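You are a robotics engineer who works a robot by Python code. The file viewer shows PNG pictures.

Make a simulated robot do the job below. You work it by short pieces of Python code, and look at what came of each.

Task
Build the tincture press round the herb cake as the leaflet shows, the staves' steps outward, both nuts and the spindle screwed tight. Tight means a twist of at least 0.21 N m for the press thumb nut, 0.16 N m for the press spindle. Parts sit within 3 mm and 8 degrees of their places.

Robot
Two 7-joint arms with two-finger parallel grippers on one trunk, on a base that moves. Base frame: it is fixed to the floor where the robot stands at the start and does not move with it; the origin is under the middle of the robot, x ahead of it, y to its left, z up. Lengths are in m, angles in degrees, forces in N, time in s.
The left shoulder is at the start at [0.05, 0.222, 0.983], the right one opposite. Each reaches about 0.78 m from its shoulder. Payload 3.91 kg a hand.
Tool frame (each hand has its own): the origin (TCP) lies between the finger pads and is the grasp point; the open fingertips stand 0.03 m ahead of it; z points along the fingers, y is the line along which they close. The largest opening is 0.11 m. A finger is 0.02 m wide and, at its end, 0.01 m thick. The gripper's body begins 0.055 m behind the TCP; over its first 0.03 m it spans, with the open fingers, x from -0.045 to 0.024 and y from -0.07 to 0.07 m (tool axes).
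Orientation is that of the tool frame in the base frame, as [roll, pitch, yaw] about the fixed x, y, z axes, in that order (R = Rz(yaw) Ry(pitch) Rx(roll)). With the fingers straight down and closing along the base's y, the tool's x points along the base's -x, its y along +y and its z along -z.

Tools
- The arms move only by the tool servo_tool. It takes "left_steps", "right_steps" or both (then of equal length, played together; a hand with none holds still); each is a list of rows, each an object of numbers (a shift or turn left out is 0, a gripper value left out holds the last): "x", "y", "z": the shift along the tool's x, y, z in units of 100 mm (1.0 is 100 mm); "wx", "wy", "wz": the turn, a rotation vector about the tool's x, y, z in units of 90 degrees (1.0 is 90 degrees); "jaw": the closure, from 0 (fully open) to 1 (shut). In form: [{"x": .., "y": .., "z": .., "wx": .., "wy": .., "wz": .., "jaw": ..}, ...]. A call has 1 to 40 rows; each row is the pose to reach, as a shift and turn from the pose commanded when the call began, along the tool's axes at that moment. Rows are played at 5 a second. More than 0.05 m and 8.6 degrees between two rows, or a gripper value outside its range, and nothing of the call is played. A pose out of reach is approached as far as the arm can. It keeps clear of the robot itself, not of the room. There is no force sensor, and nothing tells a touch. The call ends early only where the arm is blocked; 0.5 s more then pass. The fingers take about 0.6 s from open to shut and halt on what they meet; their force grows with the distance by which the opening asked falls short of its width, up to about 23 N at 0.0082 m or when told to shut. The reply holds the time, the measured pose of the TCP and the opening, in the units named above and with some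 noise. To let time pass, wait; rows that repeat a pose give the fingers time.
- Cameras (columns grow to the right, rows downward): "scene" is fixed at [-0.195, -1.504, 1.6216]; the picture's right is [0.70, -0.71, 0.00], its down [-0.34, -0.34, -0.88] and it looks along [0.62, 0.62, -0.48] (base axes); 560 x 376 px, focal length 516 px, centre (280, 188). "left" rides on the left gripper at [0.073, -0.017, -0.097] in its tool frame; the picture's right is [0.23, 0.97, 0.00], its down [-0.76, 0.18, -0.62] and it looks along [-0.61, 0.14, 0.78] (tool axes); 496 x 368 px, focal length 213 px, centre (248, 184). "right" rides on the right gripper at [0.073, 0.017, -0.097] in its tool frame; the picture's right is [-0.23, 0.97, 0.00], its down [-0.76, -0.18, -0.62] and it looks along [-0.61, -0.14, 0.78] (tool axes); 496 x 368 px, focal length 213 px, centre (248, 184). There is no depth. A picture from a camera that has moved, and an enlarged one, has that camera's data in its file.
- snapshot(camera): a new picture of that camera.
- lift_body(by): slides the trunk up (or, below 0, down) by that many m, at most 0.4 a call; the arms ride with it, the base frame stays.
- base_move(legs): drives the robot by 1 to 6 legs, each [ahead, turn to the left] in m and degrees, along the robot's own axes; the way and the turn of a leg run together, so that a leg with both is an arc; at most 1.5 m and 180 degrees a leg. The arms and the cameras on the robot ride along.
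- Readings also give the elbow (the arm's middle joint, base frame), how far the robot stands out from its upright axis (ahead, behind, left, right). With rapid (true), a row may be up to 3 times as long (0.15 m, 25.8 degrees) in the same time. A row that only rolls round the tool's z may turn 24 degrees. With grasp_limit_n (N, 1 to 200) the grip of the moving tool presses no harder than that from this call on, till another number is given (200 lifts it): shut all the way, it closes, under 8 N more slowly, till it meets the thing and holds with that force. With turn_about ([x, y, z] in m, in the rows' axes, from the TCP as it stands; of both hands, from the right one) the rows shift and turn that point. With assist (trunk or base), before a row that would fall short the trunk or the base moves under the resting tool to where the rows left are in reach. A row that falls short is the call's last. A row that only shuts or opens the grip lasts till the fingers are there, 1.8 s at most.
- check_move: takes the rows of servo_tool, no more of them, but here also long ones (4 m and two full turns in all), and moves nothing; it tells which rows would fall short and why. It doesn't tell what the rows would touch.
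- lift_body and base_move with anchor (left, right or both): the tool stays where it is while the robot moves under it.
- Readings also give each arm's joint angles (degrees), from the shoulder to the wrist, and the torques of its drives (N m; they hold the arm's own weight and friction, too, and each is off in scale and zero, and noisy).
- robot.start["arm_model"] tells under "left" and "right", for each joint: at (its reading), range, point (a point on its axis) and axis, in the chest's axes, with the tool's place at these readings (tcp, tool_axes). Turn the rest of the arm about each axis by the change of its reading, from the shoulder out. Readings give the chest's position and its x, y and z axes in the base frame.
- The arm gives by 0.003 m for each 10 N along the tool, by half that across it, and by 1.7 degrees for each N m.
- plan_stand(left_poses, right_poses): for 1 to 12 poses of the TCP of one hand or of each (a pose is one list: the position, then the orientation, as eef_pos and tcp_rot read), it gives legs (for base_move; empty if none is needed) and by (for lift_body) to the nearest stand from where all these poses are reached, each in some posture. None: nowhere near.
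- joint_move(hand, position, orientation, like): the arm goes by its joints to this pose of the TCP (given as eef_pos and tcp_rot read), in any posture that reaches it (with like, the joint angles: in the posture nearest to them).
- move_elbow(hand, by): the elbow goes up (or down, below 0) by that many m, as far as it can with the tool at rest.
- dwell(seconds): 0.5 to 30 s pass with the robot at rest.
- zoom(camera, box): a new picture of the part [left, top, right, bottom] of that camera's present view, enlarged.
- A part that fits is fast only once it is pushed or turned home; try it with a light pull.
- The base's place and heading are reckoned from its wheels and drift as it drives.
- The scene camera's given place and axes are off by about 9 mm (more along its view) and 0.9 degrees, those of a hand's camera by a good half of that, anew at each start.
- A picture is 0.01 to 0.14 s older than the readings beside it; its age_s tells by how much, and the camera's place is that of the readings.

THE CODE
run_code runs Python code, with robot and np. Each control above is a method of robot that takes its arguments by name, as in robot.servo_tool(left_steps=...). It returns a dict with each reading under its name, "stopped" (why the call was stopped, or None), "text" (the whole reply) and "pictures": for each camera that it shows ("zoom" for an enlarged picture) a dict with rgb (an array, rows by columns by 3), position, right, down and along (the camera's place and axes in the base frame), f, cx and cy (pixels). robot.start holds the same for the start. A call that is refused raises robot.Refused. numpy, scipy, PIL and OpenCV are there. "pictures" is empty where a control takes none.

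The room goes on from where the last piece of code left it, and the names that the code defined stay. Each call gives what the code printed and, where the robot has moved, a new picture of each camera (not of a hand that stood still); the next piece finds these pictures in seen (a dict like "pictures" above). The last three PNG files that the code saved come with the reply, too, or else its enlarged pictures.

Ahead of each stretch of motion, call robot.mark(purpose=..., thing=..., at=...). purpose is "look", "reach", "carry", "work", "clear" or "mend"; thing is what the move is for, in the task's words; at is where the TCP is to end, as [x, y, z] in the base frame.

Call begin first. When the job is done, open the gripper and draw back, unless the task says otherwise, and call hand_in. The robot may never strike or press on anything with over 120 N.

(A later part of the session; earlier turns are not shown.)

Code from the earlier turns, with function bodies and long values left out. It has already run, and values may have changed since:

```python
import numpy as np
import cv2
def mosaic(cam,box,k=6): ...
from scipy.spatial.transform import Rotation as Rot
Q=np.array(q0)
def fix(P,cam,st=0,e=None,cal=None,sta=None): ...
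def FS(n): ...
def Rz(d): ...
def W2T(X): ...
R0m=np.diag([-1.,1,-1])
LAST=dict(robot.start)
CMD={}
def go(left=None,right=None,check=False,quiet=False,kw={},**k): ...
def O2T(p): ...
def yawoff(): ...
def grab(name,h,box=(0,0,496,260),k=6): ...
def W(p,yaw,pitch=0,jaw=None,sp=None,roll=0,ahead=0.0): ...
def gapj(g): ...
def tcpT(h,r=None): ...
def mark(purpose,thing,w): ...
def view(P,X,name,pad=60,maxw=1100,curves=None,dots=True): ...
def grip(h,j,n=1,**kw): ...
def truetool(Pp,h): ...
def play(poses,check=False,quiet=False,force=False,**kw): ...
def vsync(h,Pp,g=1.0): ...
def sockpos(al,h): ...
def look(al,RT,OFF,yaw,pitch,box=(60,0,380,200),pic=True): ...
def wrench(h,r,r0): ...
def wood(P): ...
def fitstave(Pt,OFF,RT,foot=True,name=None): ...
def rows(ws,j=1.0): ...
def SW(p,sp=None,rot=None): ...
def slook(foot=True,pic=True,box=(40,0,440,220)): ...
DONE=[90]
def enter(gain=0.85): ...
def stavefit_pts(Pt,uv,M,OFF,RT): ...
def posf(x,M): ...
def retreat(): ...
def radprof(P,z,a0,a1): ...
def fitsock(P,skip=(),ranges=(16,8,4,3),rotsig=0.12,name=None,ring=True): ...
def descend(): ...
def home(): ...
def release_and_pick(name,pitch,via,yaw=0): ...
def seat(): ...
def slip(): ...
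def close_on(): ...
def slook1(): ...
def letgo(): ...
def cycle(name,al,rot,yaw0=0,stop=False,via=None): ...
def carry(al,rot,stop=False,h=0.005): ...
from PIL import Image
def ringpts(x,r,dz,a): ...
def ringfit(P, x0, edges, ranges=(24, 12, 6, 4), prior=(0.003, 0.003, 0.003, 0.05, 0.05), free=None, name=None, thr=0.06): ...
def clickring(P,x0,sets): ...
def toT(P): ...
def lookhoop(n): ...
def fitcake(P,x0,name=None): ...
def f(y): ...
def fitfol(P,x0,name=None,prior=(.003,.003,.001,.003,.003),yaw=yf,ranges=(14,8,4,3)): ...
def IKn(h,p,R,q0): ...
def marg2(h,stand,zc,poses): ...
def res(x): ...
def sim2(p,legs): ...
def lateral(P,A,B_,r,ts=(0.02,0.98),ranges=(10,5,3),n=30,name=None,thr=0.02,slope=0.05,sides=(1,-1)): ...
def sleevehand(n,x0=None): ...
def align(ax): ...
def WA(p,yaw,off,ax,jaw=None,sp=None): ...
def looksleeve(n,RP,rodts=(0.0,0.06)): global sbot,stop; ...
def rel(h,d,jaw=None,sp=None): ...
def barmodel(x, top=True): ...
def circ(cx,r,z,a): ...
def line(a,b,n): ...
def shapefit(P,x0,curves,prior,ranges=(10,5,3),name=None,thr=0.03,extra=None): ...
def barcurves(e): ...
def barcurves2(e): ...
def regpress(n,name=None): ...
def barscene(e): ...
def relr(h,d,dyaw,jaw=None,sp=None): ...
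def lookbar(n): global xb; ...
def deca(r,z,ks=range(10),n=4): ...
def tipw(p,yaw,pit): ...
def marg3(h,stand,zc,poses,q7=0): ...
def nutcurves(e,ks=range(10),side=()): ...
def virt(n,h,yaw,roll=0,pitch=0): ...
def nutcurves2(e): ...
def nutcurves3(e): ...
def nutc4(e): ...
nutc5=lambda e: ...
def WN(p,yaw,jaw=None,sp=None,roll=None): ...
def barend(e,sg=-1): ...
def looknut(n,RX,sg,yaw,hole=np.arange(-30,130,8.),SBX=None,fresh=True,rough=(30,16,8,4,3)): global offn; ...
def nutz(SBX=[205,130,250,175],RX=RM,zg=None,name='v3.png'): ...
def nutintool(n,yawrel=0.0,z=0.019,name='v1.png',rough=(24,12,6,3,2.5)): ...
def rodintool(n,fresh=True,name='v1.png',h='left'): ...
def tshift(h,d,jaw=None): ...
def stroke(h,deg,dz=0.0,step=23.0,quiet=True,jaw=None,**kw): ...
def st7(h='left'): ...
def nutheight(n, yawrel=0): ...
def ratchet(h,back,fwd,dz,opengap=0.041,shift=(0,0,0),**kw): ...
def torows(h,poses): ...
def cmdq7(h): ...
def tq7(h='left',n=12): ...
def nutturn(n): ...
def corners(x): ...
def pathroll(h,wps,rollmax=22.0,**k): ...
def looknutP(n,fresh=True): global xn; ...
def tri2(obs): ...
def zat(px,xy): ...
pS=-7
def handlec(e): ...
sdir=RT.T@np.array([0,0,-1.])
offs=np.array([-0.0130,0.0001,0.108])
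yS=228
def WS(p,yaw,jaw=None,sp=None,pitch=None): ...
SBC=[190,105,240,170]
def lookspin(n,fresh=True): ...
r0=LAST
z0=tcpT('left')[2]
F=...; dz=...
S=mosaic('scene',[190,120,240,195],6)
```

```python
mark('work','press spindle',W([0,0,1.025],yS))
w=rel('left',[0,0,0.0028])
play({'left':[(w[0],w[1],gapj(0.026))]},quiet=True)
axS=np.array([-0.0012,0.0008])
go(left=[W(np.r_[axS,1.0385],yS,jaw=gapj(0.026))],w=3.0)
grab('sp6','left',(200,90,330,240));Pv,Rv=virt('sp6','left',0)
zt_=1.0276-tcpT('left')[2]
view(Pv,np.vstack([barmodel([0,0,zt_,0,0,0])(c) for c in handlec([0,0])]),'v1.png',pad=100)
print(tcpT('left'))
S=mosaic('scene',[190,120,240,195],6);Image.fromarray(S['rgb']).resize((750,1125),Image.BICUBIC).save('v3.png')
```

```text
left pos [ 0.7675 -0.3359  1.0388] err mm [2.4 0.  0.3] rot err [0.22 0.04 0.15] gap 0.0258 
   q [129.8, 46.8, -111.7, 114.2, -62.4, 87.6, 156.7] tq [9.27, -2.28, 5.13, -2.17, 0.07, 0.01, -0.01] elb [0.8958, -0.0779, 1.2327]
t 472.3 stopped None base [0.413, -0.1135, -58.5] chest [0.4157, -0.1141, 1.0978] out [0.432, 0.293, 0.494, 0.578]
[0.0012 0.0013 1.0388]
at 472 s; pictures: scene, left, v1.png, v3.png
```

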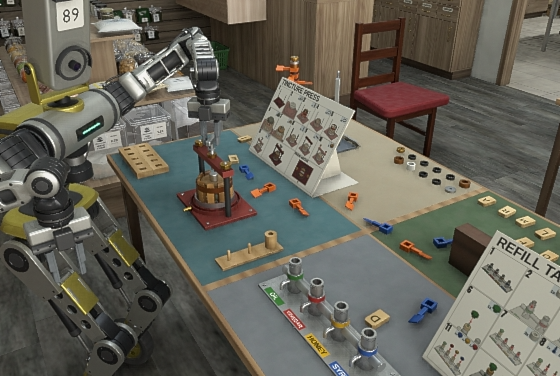

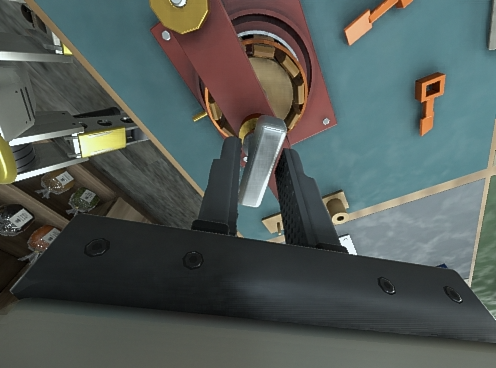

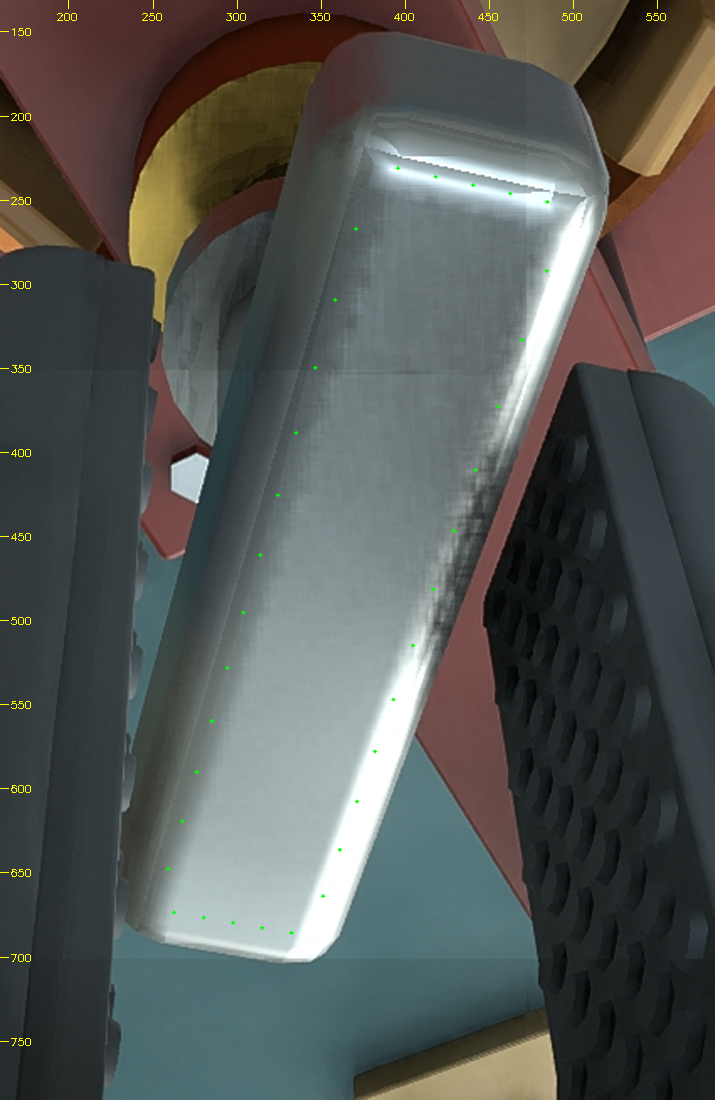

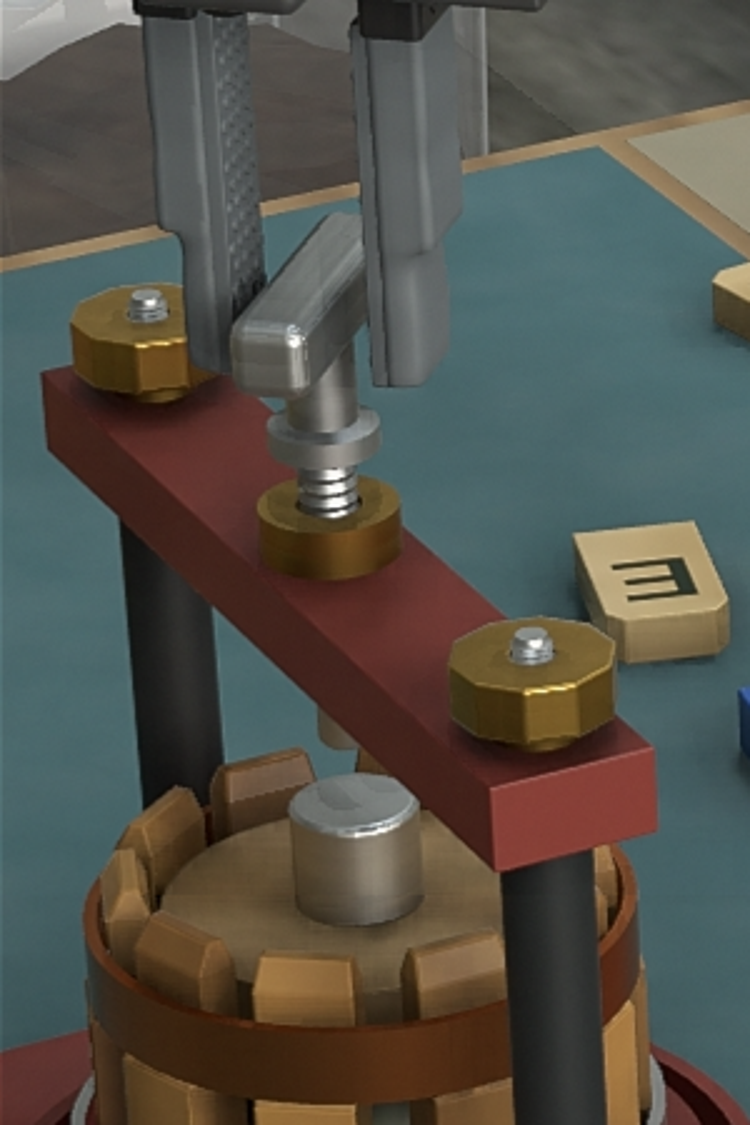

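```python
grip('left',1.0,grasp_limit_n=13,quiet=True);rg0=LAST;st7()
def collarz(zg,name='v3.png'):
    PSc=toT(fix(mosaic('scene',[195,125,235,175],6),'scene'))
    x=ringfit(PSc,np.array([-0.0011,-0.0003,zg,0,0]),[(0.011,0,np.arange(-170,-50,6.))],ranges=(5,3),prior=(.0002,.0002,.003,.001,.001),thr=0.02)
    view(PSc,np.vstack([ringpts(x,0.011,0,np.radians(np.arange(-170,-50,20.))),[[0,0,1.02],[0,0,0.96]]]),name,pad=50);return x[2]-0.9788
g0=collarz(0.9920);print('gap',g0)
stroke('left',315,0.0032);st7()
g1=collarz(0.9788+g0-0.0026,'v2.png');print('gap',g1)
```

```text
q7 156.8 tq7 0.05 gap 0.016 z 1.0393 cmd z 1.0385 F [0. 0. 0.] None
n 20 inl 20 med 0.18 x mm [ -1.12  -0.29 990.92] tilt [ 0. -0.] dr,dz [-0. -0.]
gap 0.012120219635031959
q7 -151.9 tq7 -0.04 gap 0.016 z 1.0356 cmd z 1.0353 F [-1.1 -1.  -2. ] None
n 20 inl 18 med 0.31 x mm [ -1.02  -0.33 988.21] tilt [0. 0.] dr,dz [-0.01 -0.  ]
gap 0.009405431620048699
at 476 s; pictures: scene, left, v3.png, v2.png
```

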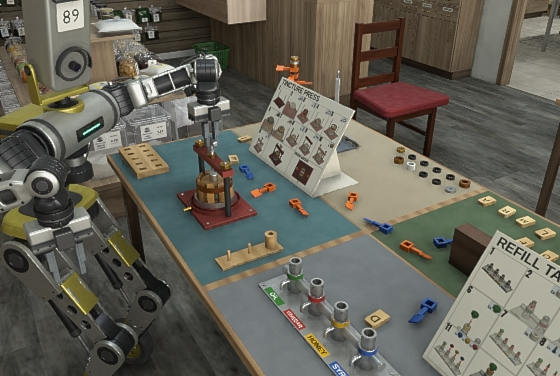

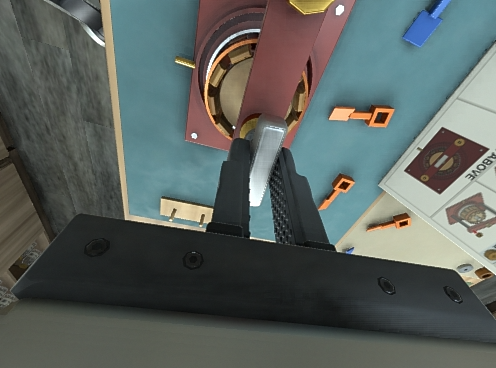

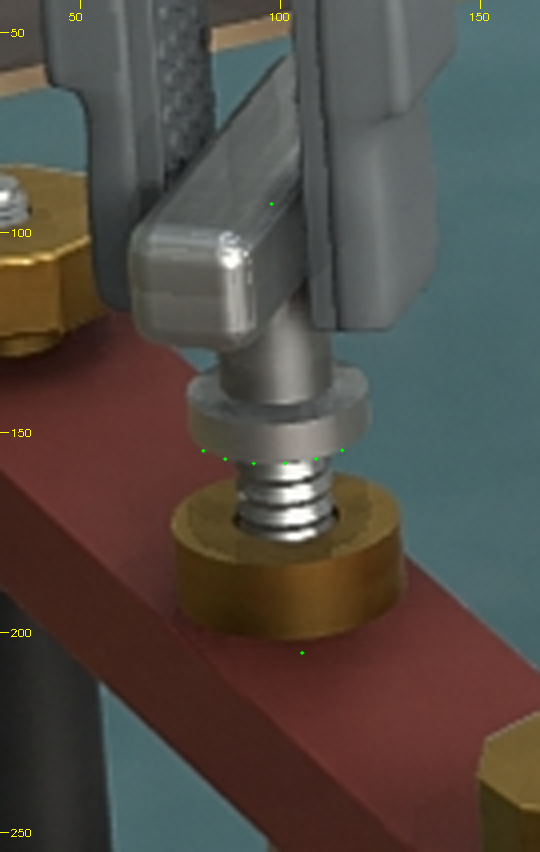

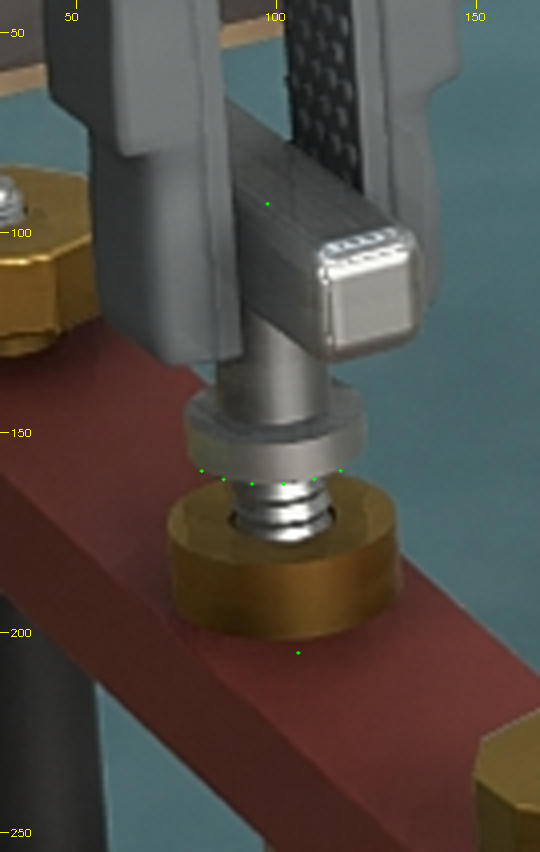

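```python
def ratchet2(h,back,fwd,dz,opengap=0.078,shift=(0,0,0),**kw):
    p,R=CMD[h];jo=gapj(opengap);L=[(p,R,jo),(p,R,jo)]
    def prof(deg):
        n=int(np.ceil(abs(deg)/23.));wv=np.ones(n+1);wv[0]=0.55;wv[-1]=0.45;return np.cumsum(wv)/wv.sum()
    p1=p+Rz(yawoff())@np.array(shift,float);L=L[:1]
    L+=[(p+(p1-p)*t,R@Rz(-back*t),jo) for t in prof(back)];R1=R@Rz(-back)
    L+=[(p1,R1,jo),(p1,R1,1.0)]
    if fwd: L+=[(p1+R[:,2]*dz*t,R1@Rz(fwd*t),1.0) for t in prof(fwd)]
    return play({h:L},quiet=True,**kw)
ratchet2('left',270,270,0.0022);st7()
g2=collarz(0.9788+g1-0.00225);print('gap',g2)
```

```text
q7 -151.5 tq7 -0.03 gap 0.0598 z 1.0316 cmd z 1.0331 F [0.9 2.2 0.9] None
n 20 inl 19 med 0.22 x mm [ -1.06  -0.32 985.91] tilt [0. 0.] dr,dz [-0.01 -0.  ]
gap 0.007110243539441674
at 484 s; pictures: scene, left, v3.png
```

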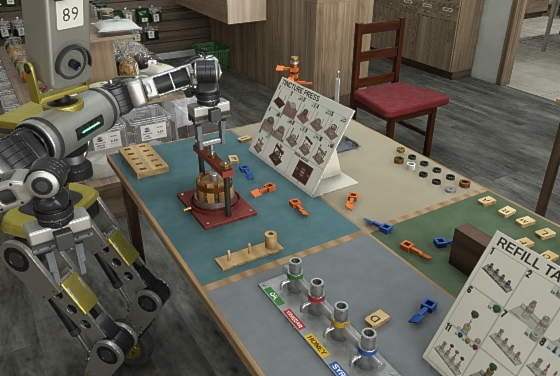

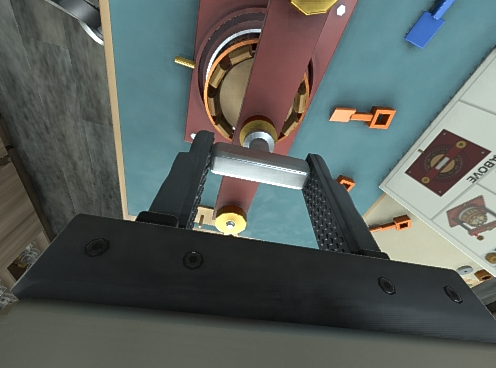

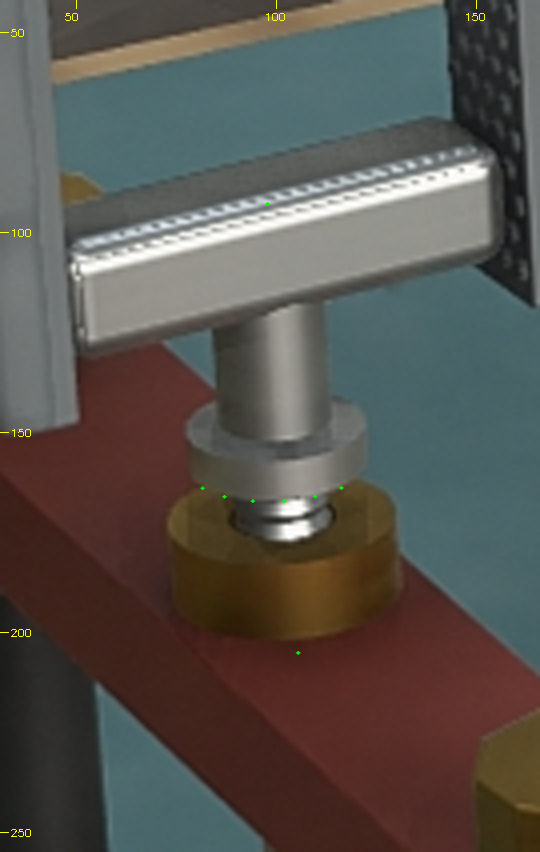

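```python
gg=g2
for k in range(3):
    ratchet2('left',270,270,0.0022);st7()
    if k<2: gg=collarz(0.9788+gg-0.00225);print('gap',gg)
    if abs(LAST['left_joint torques'][6])>0.13 or LAST['stopped']: break
S=mosaic('scene',[190,120,240,195],6);Image.fromarray(S['rgb']).resize((750,1125),Image.BICUBIC).save('v2.png')
```

```text
q7 -151.6 tq7 -0.04 gap 0.0159 z 1.0286 cmd z 1.0309 F [-1.8  3.6  0.9] None
n 20 inl 19 med 0.18 x mm [ -1.09  -0.31 983.65] tilt [0. 0.] dr,dz [-0.01 -0.  ]
gap 0.004854407839840258
q7 -151.7 tq7 -0.06 gap 0.0597 z 1.0274 cmd z 1.0287 F [0.3 2.1 1. ] None
n 20 inl 18 med 0.35 x mm [ -1.06  -0.32 981.37] tilt [0. 0.] dr,dz [-0.01 -0.  ]
gap 0.0025651178776284755
q7 -151.8 tq7 -0.05 gap 0.0159 z 1.0251 cmd z 1.0265 F [ 1.9 -1.5  3.6] None
at 511 s; pictures: scene, left, v3.png, v2.png
```

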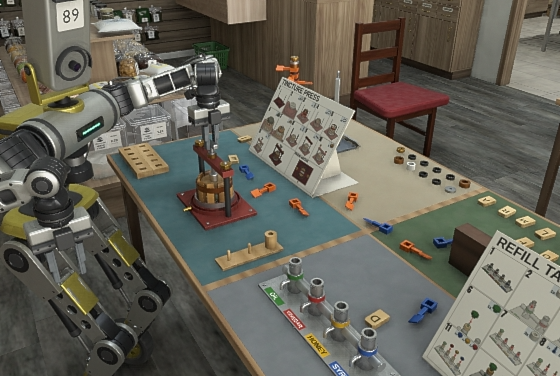

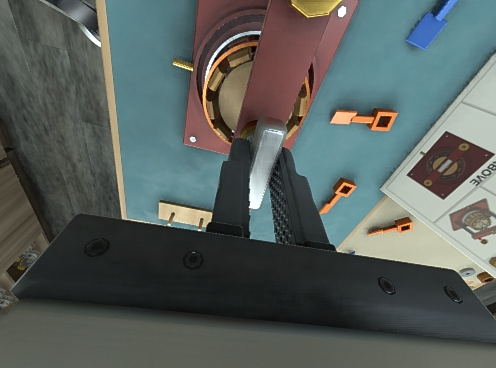

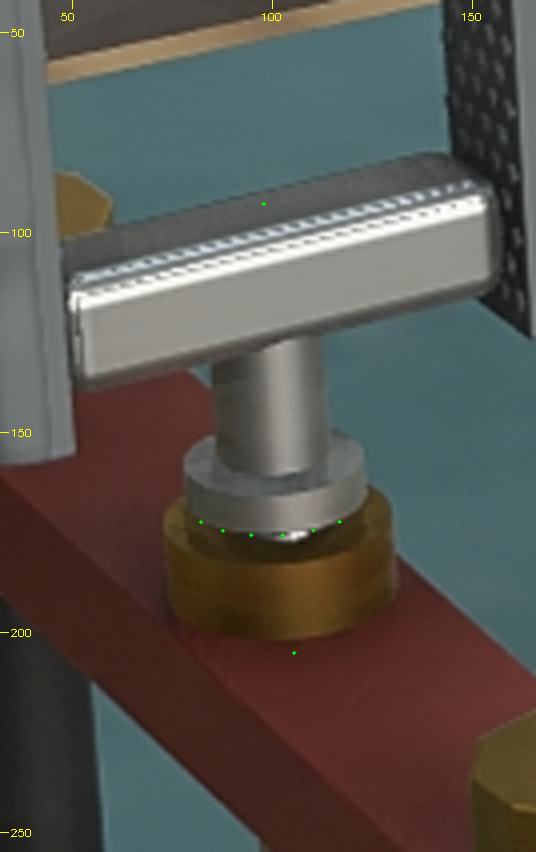

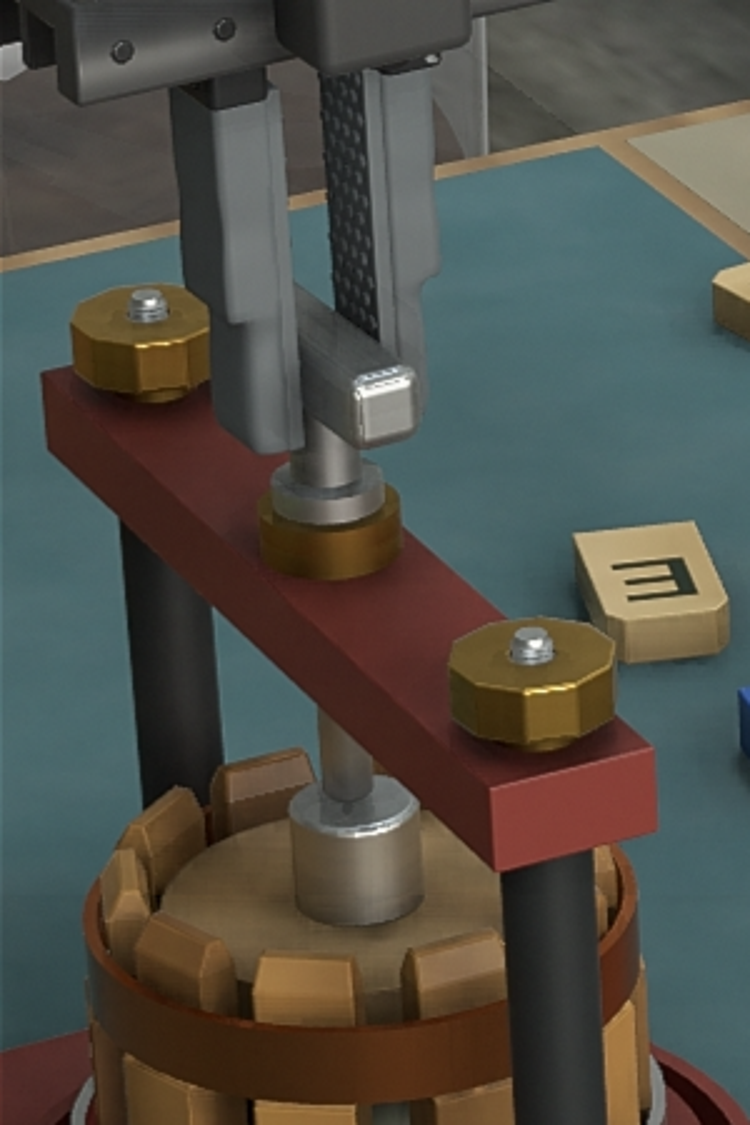

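```python
ratchet2('left',180,42,0.0002,grasp_limit_n=200);tot=1437;print(tot,'lag',round(cmdq7('left'),2),end=' ');st7()
while tot<1560:
    tq=LAST['left_joint torques'][6]
    if tq<-0.29 or LAST['left_finger_gap']>0.0168 or LAST['stopped']: break
    dg=11 if tq>-0.14 else 6
    stroke('left',dg,0.0,step=6.01);tot+=dg;print(tot,'lag',round(cmdq7('left'),2),end=' ');st7()
S=mosaic('scene',[190,120,240,195],6);Image.fromarray(S['rgb']).resize((750,1125),Image.BICUBIC).save('v2.png')
```

```text
1437 lag 0.45 q7 -14.9 tq7 -0.29 gap 0.0156 z 1.0247 cmd z 1.0263 F [0.1 1.6 1.3] None
1443 lag 1.25 q7 -20.0 tq7 -0.67 gap 0.0159 z 1.0247 cmd z 1.0263 F [-0.   2.   7.8] None
at 517 s; pictures: scene, left, v2.png
```

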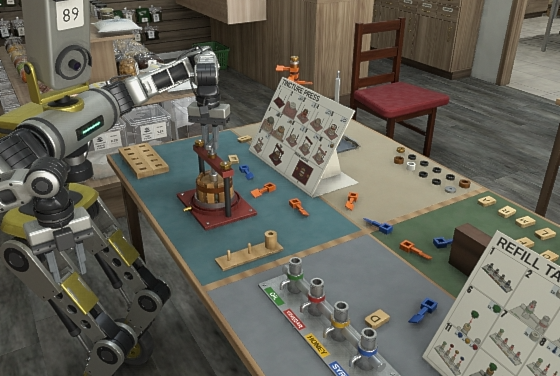

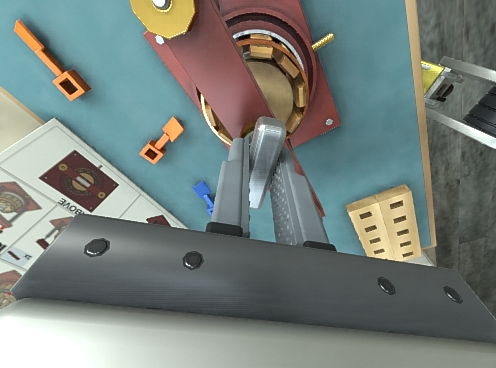

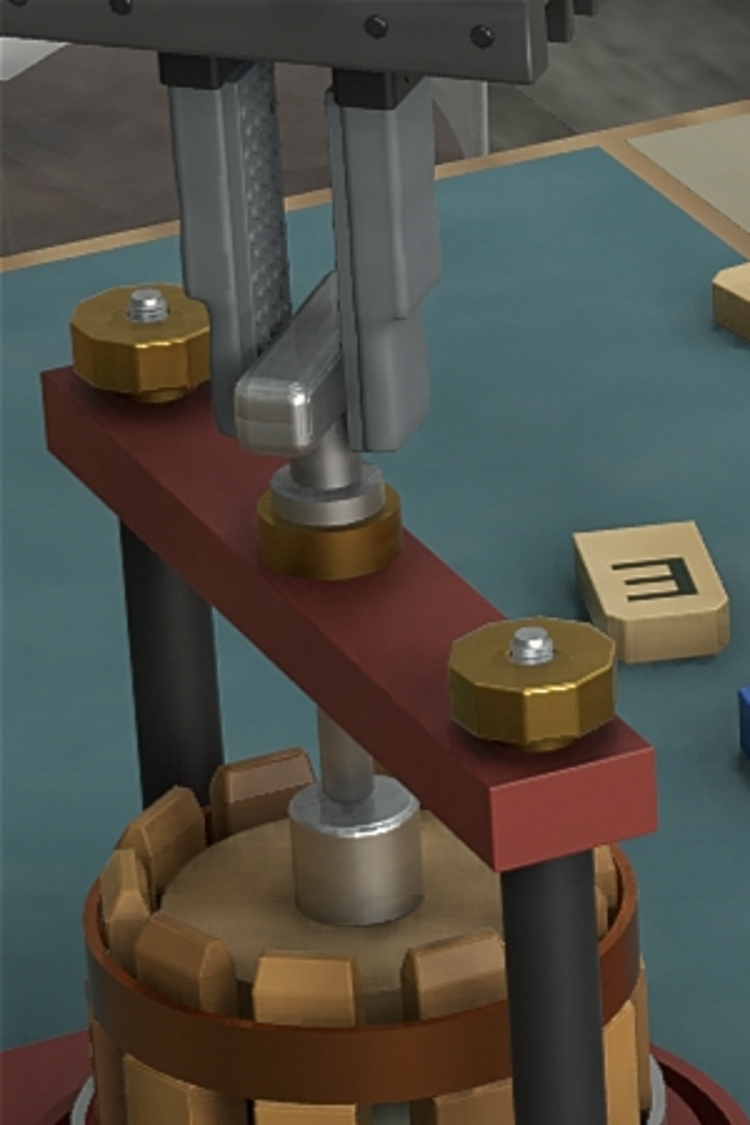

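```python
ycur=Rot.from_matrix(Rz(-yawoff())@CMD['left'][1]@R0m.T).as_euler('xyz',degrees=True)[2];print(ycur)
wend=W([-0.14,-0.11,1.10],ycur,jaw=0.0)
mark('clear','press spindle',wend)
wl=[W(np.r_[axS,1.062],ycur,sp=0.022,jaw=gapj(0.075)),W([-0.025,-0.02,1.09],ycur,jaw=gapj(0.1)),wend]
grip('left',gapj(0.045),quiet=True);st7()
go(left=wl,right=[(CMD['right'][0],CMD['right'][1],0.0)])
P=grab('fin1','left',(130,40,400,240));Image.fromarray(P['rgb']).resize((1215,900)).save('v1.png')
S=mosaic('scene',[170,120,270,240],6);Image.fromarray(S['rgb']).resize((900,1080),Image.BICUBIC).save('v2.png')
```

```text
45.00000000000001
q7 -21.0 tq7 0.04 gap 0.0452 z 1.0252 cmd z 1.0263 F [0.4 1.4 0.4] None
left pos [ 0.609  -0.4154  1.1011] err mm [1.8 1.9 1.1] rot err [ 0.11 -0.17  0.25] gap 0.1083 
   q [119.7, 16.0, -87.3, 95.2, -60.4, 97.8, -5.9] tq [10.74, 1.95, 5.39, -1.95, -0.03, -0.1, 0.05] elb [0.8168, -0.2216, 1.2394]
right pos [ 0.2302 -0.6104  1.0005] err mm [ 1.4 -0.6  1.7] rot err [ 0.02  0.2  -0.1 ] gap 0.1099 
   q [127.3, 89.7, -108.7, 114.5, -82.3, 106.9, -115.9] tq [6.73, -6.22, 4.59, -0.98, 0.12, -0.07, -0.03] elb [0.0116, -0.4464, 1.1043]
t 519.9 stopped None base [0.413, -0.1135, -58.4] chest [0.4155, -0.1129, 1.0981] out [0.43, 0.293, 0.338, 0.578]
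at 520 s; pictures: scene, right, left, v1.png, v2.png
```

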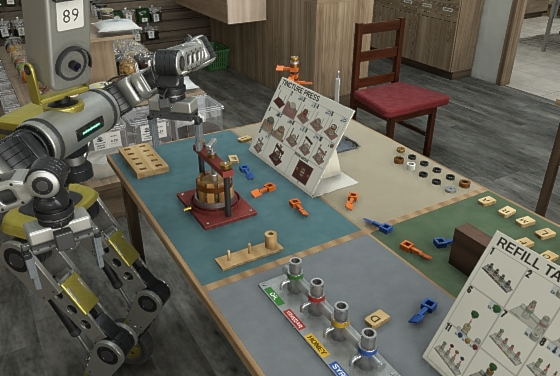

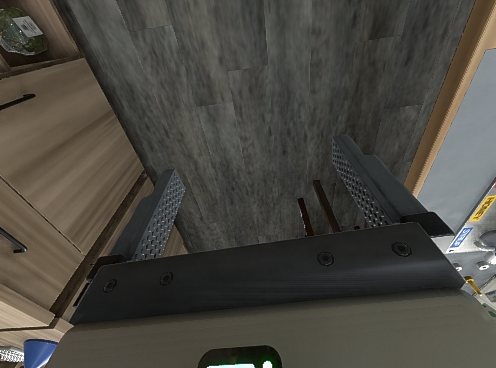

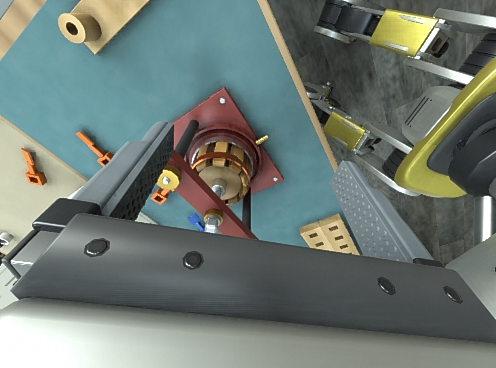

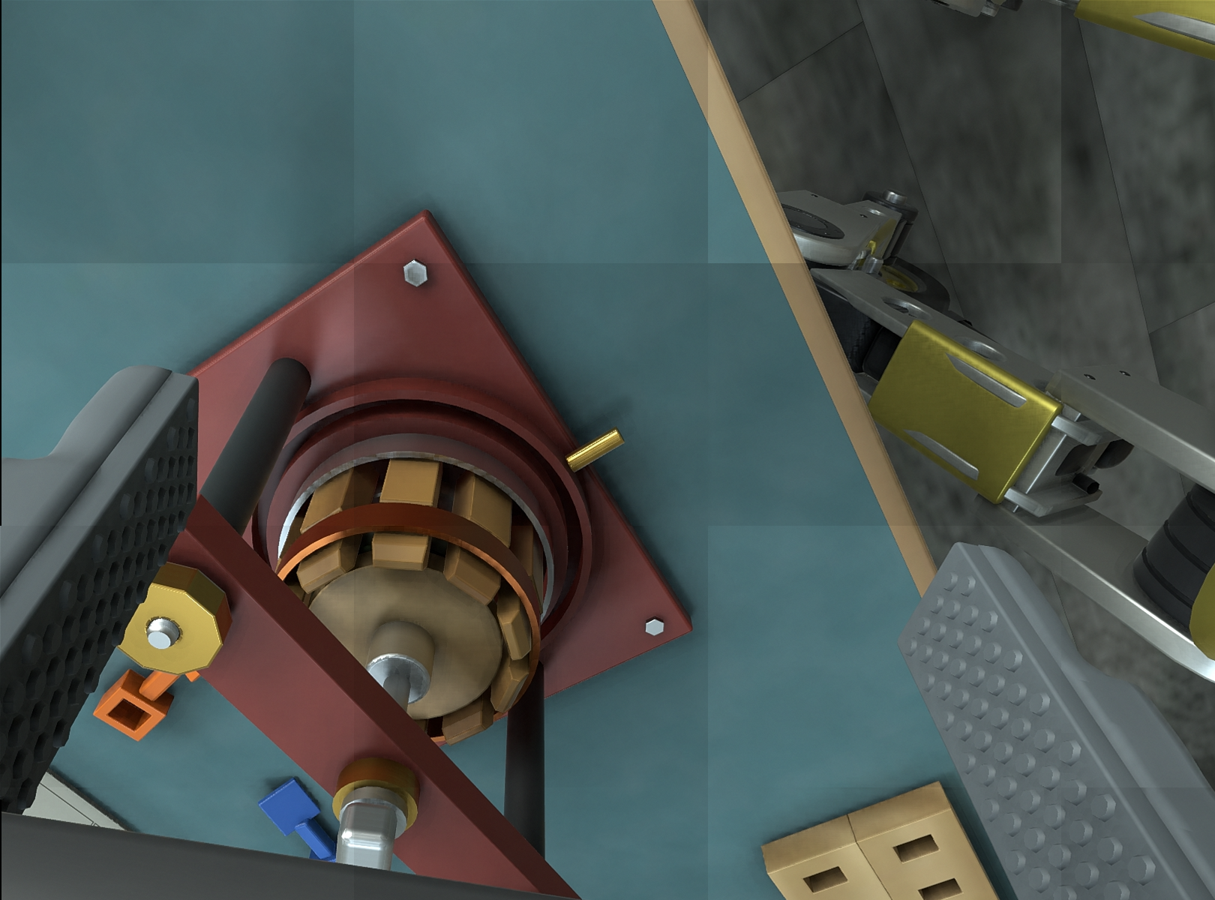

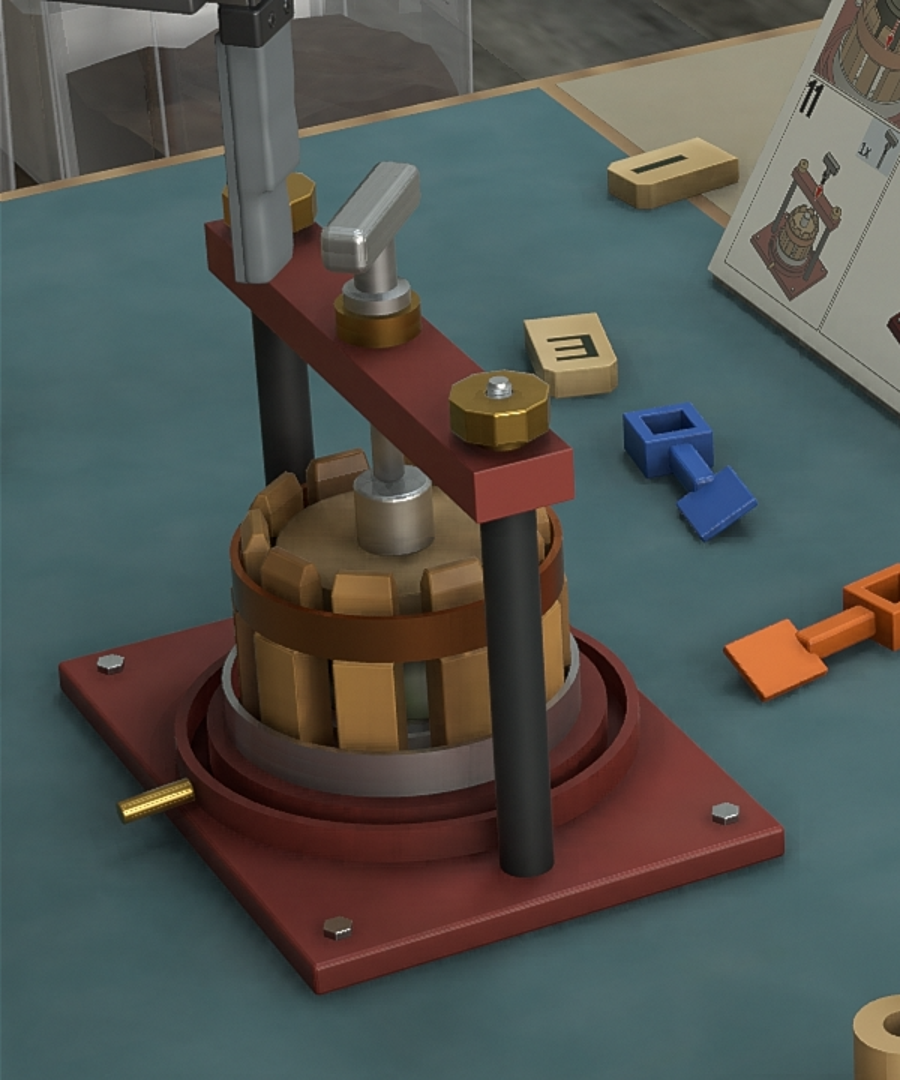

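```python
a0=robot.start['pictures']['scene']['rgb'].astype(float);a1=robot.snapshot(camera='scene')['pictures']['scene']['rgb'].astype(float)
a1n=a1*(np.median(a0[:,350:],axis=(0,1))/np.median(a1[:,350:],axis=(0,1)))
dif=cv2.GaussianBlur(np.abs(a0-a1n).max(-1),(3,3),0)
im=np.vstack([np.hstack([a0,a1]),np.hstack([np.repeat(np.clip(dif*4,0,255)[...,None],3,-1),np.zeros_like(a0)])]).astype(np.uint8)
Image.fromarray(im).save('v1.png')
Pp,info,x=fitsock(FS('fin1'),skip=DONE);print(info);PT=toT(Pp)
print('copper hoop');ringfit(PT,np.array([0,0,0.890,0,0.]),[(0.0556,0,np.arange(120,270,4.))],ranges=(6,3),prior=(.002,.002,.0005,.01,.01))
print('grey hoop');ringfit(PT,np.array([0,0,0.842,0,0.]),[(0.0608,0,np.arange(150,280,4.))],ranges=(6,3),prior=(.002,.002,.0005,.003,.003))
print('follower');ringfit(PT,np.array([0.0008,0.0005,0.8897,0,0.]),[(0.0401,0,np.arange(60,260,4.))],ranges=(6,3),prior=(.002,.002,.0005,.01,.01),thr=0.03,name='v2.png')
```

```text
{'n': 63, 'inl': 62, 'ring': 62, 'med': 0.12, 'd': array([-0.87, -0.78, -0.69]), 'rot': array([0.  , 0.01, 0.  ]), 'ks': []}
copper hoop
n 36 inl 34 med 0.17 x mm [  0.26   0.1  890.02] tilt [-0.13  0.03] dr,dz [0. 0.]
grey hoop
n 32 inl 32 med 0.14 x mm [ -0.51   0.82 841.86] tilt [ 0.   -0.05] dr,dz [-0.04 -0.01]
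follower
n 47 inl 37 med 0.51 x mm [  0.72   0.93 889.77] tilt [ 0.95 -0.02] dr,dz [0.02 0.  ]
at 520 s; pictures: v1.png, v2.png
```

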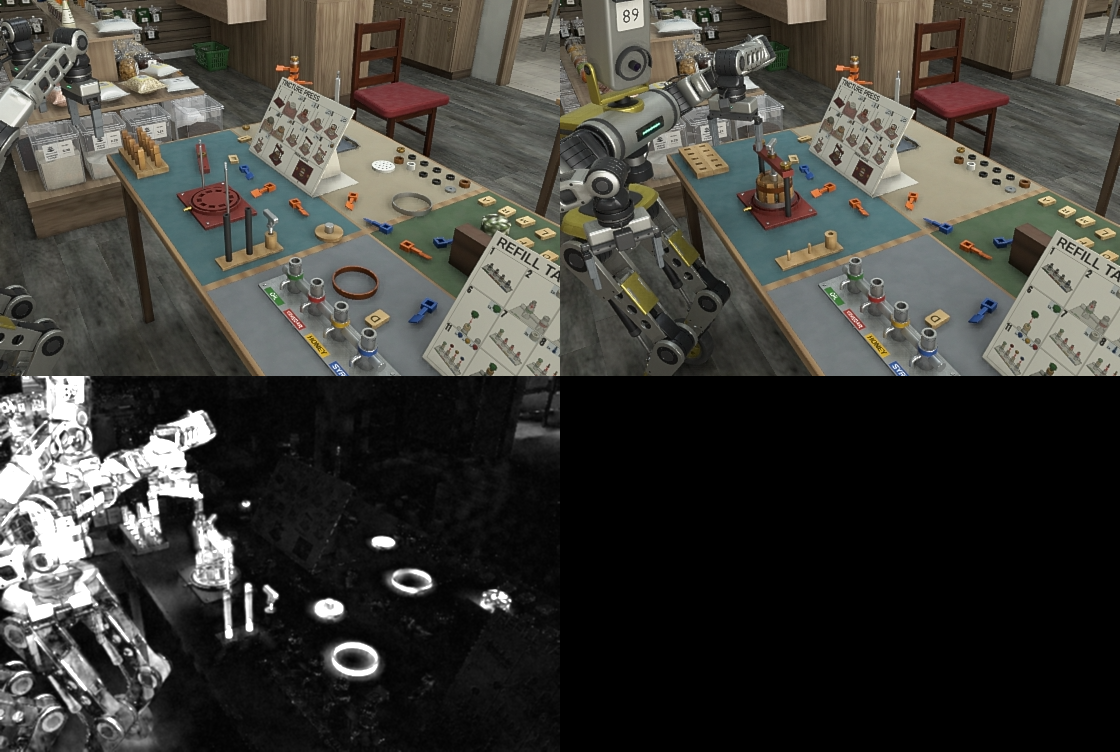

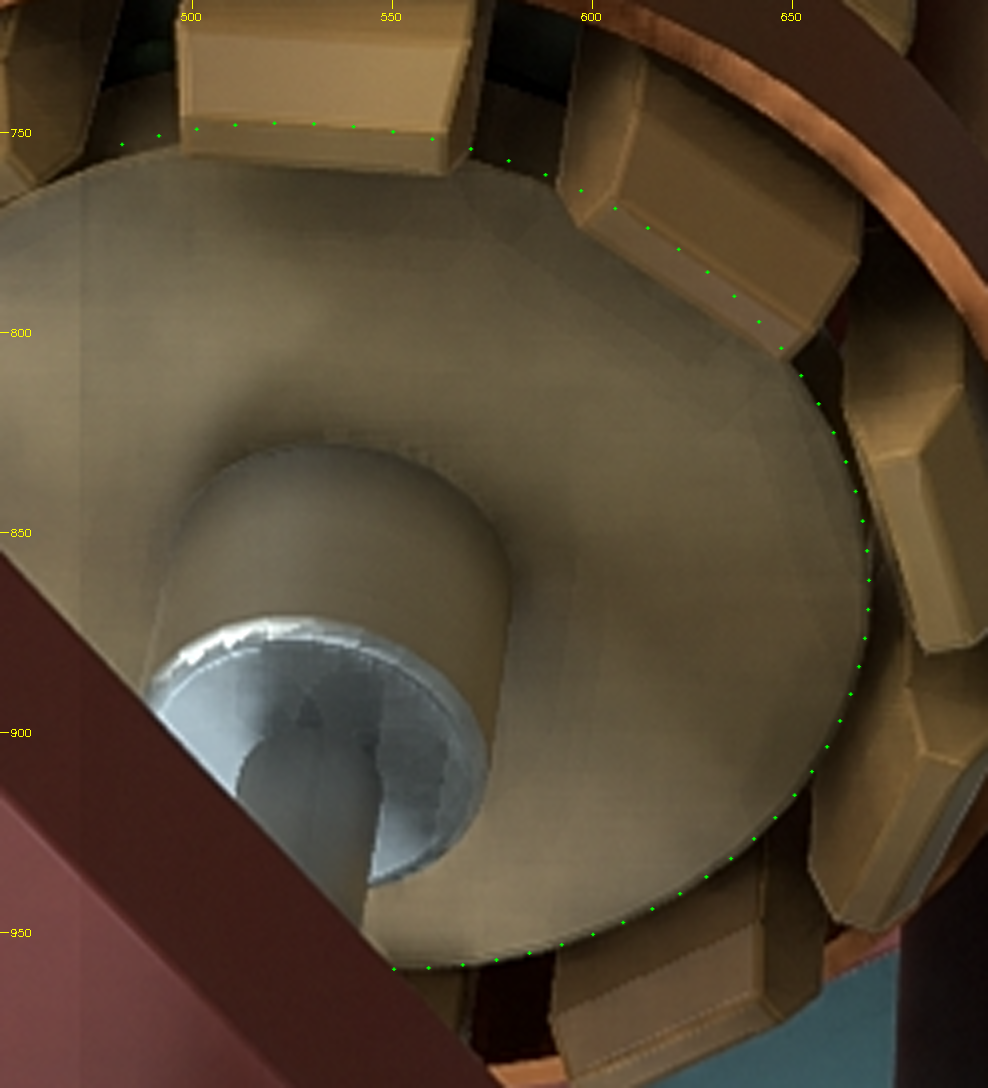

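```python
r = robot.snapshot(camera="scene")
print(r["text"][:1500])
from PIL import Image
Image.fromarray(r["pictures"]["scene"]["rgb"]).resize((1120,752)).save("final_scene.png")
r2 = robot.snapshot(camera="left")
Image.fromarray(r2["pictures"]["left"]["rgb"]).resize((992,736)).save("final_left.png")
```

```text
taken
at 520 s; pictures: final_scene.png, final_left.png
```

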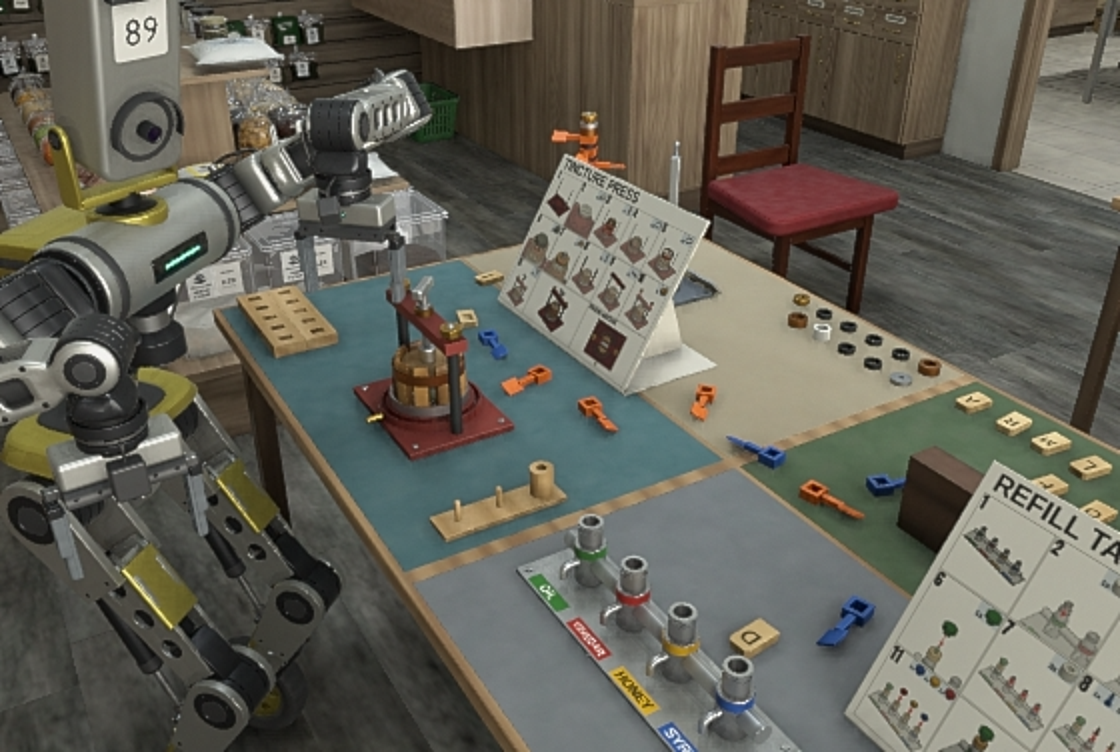

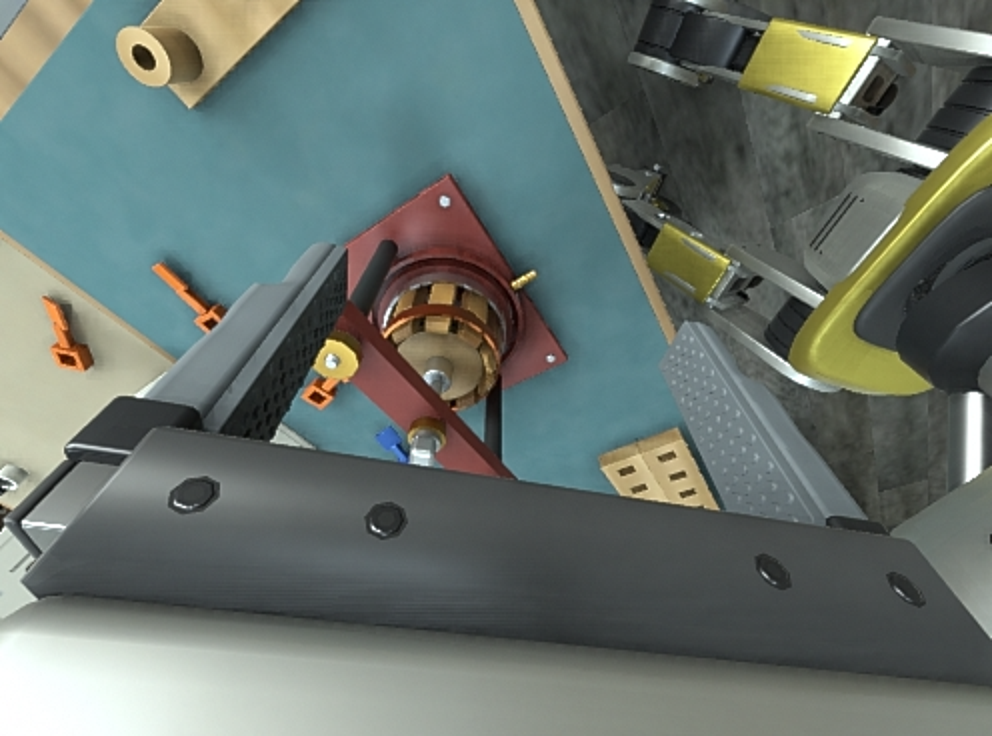

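Request:
hand_in()

```text
Handed in.
```

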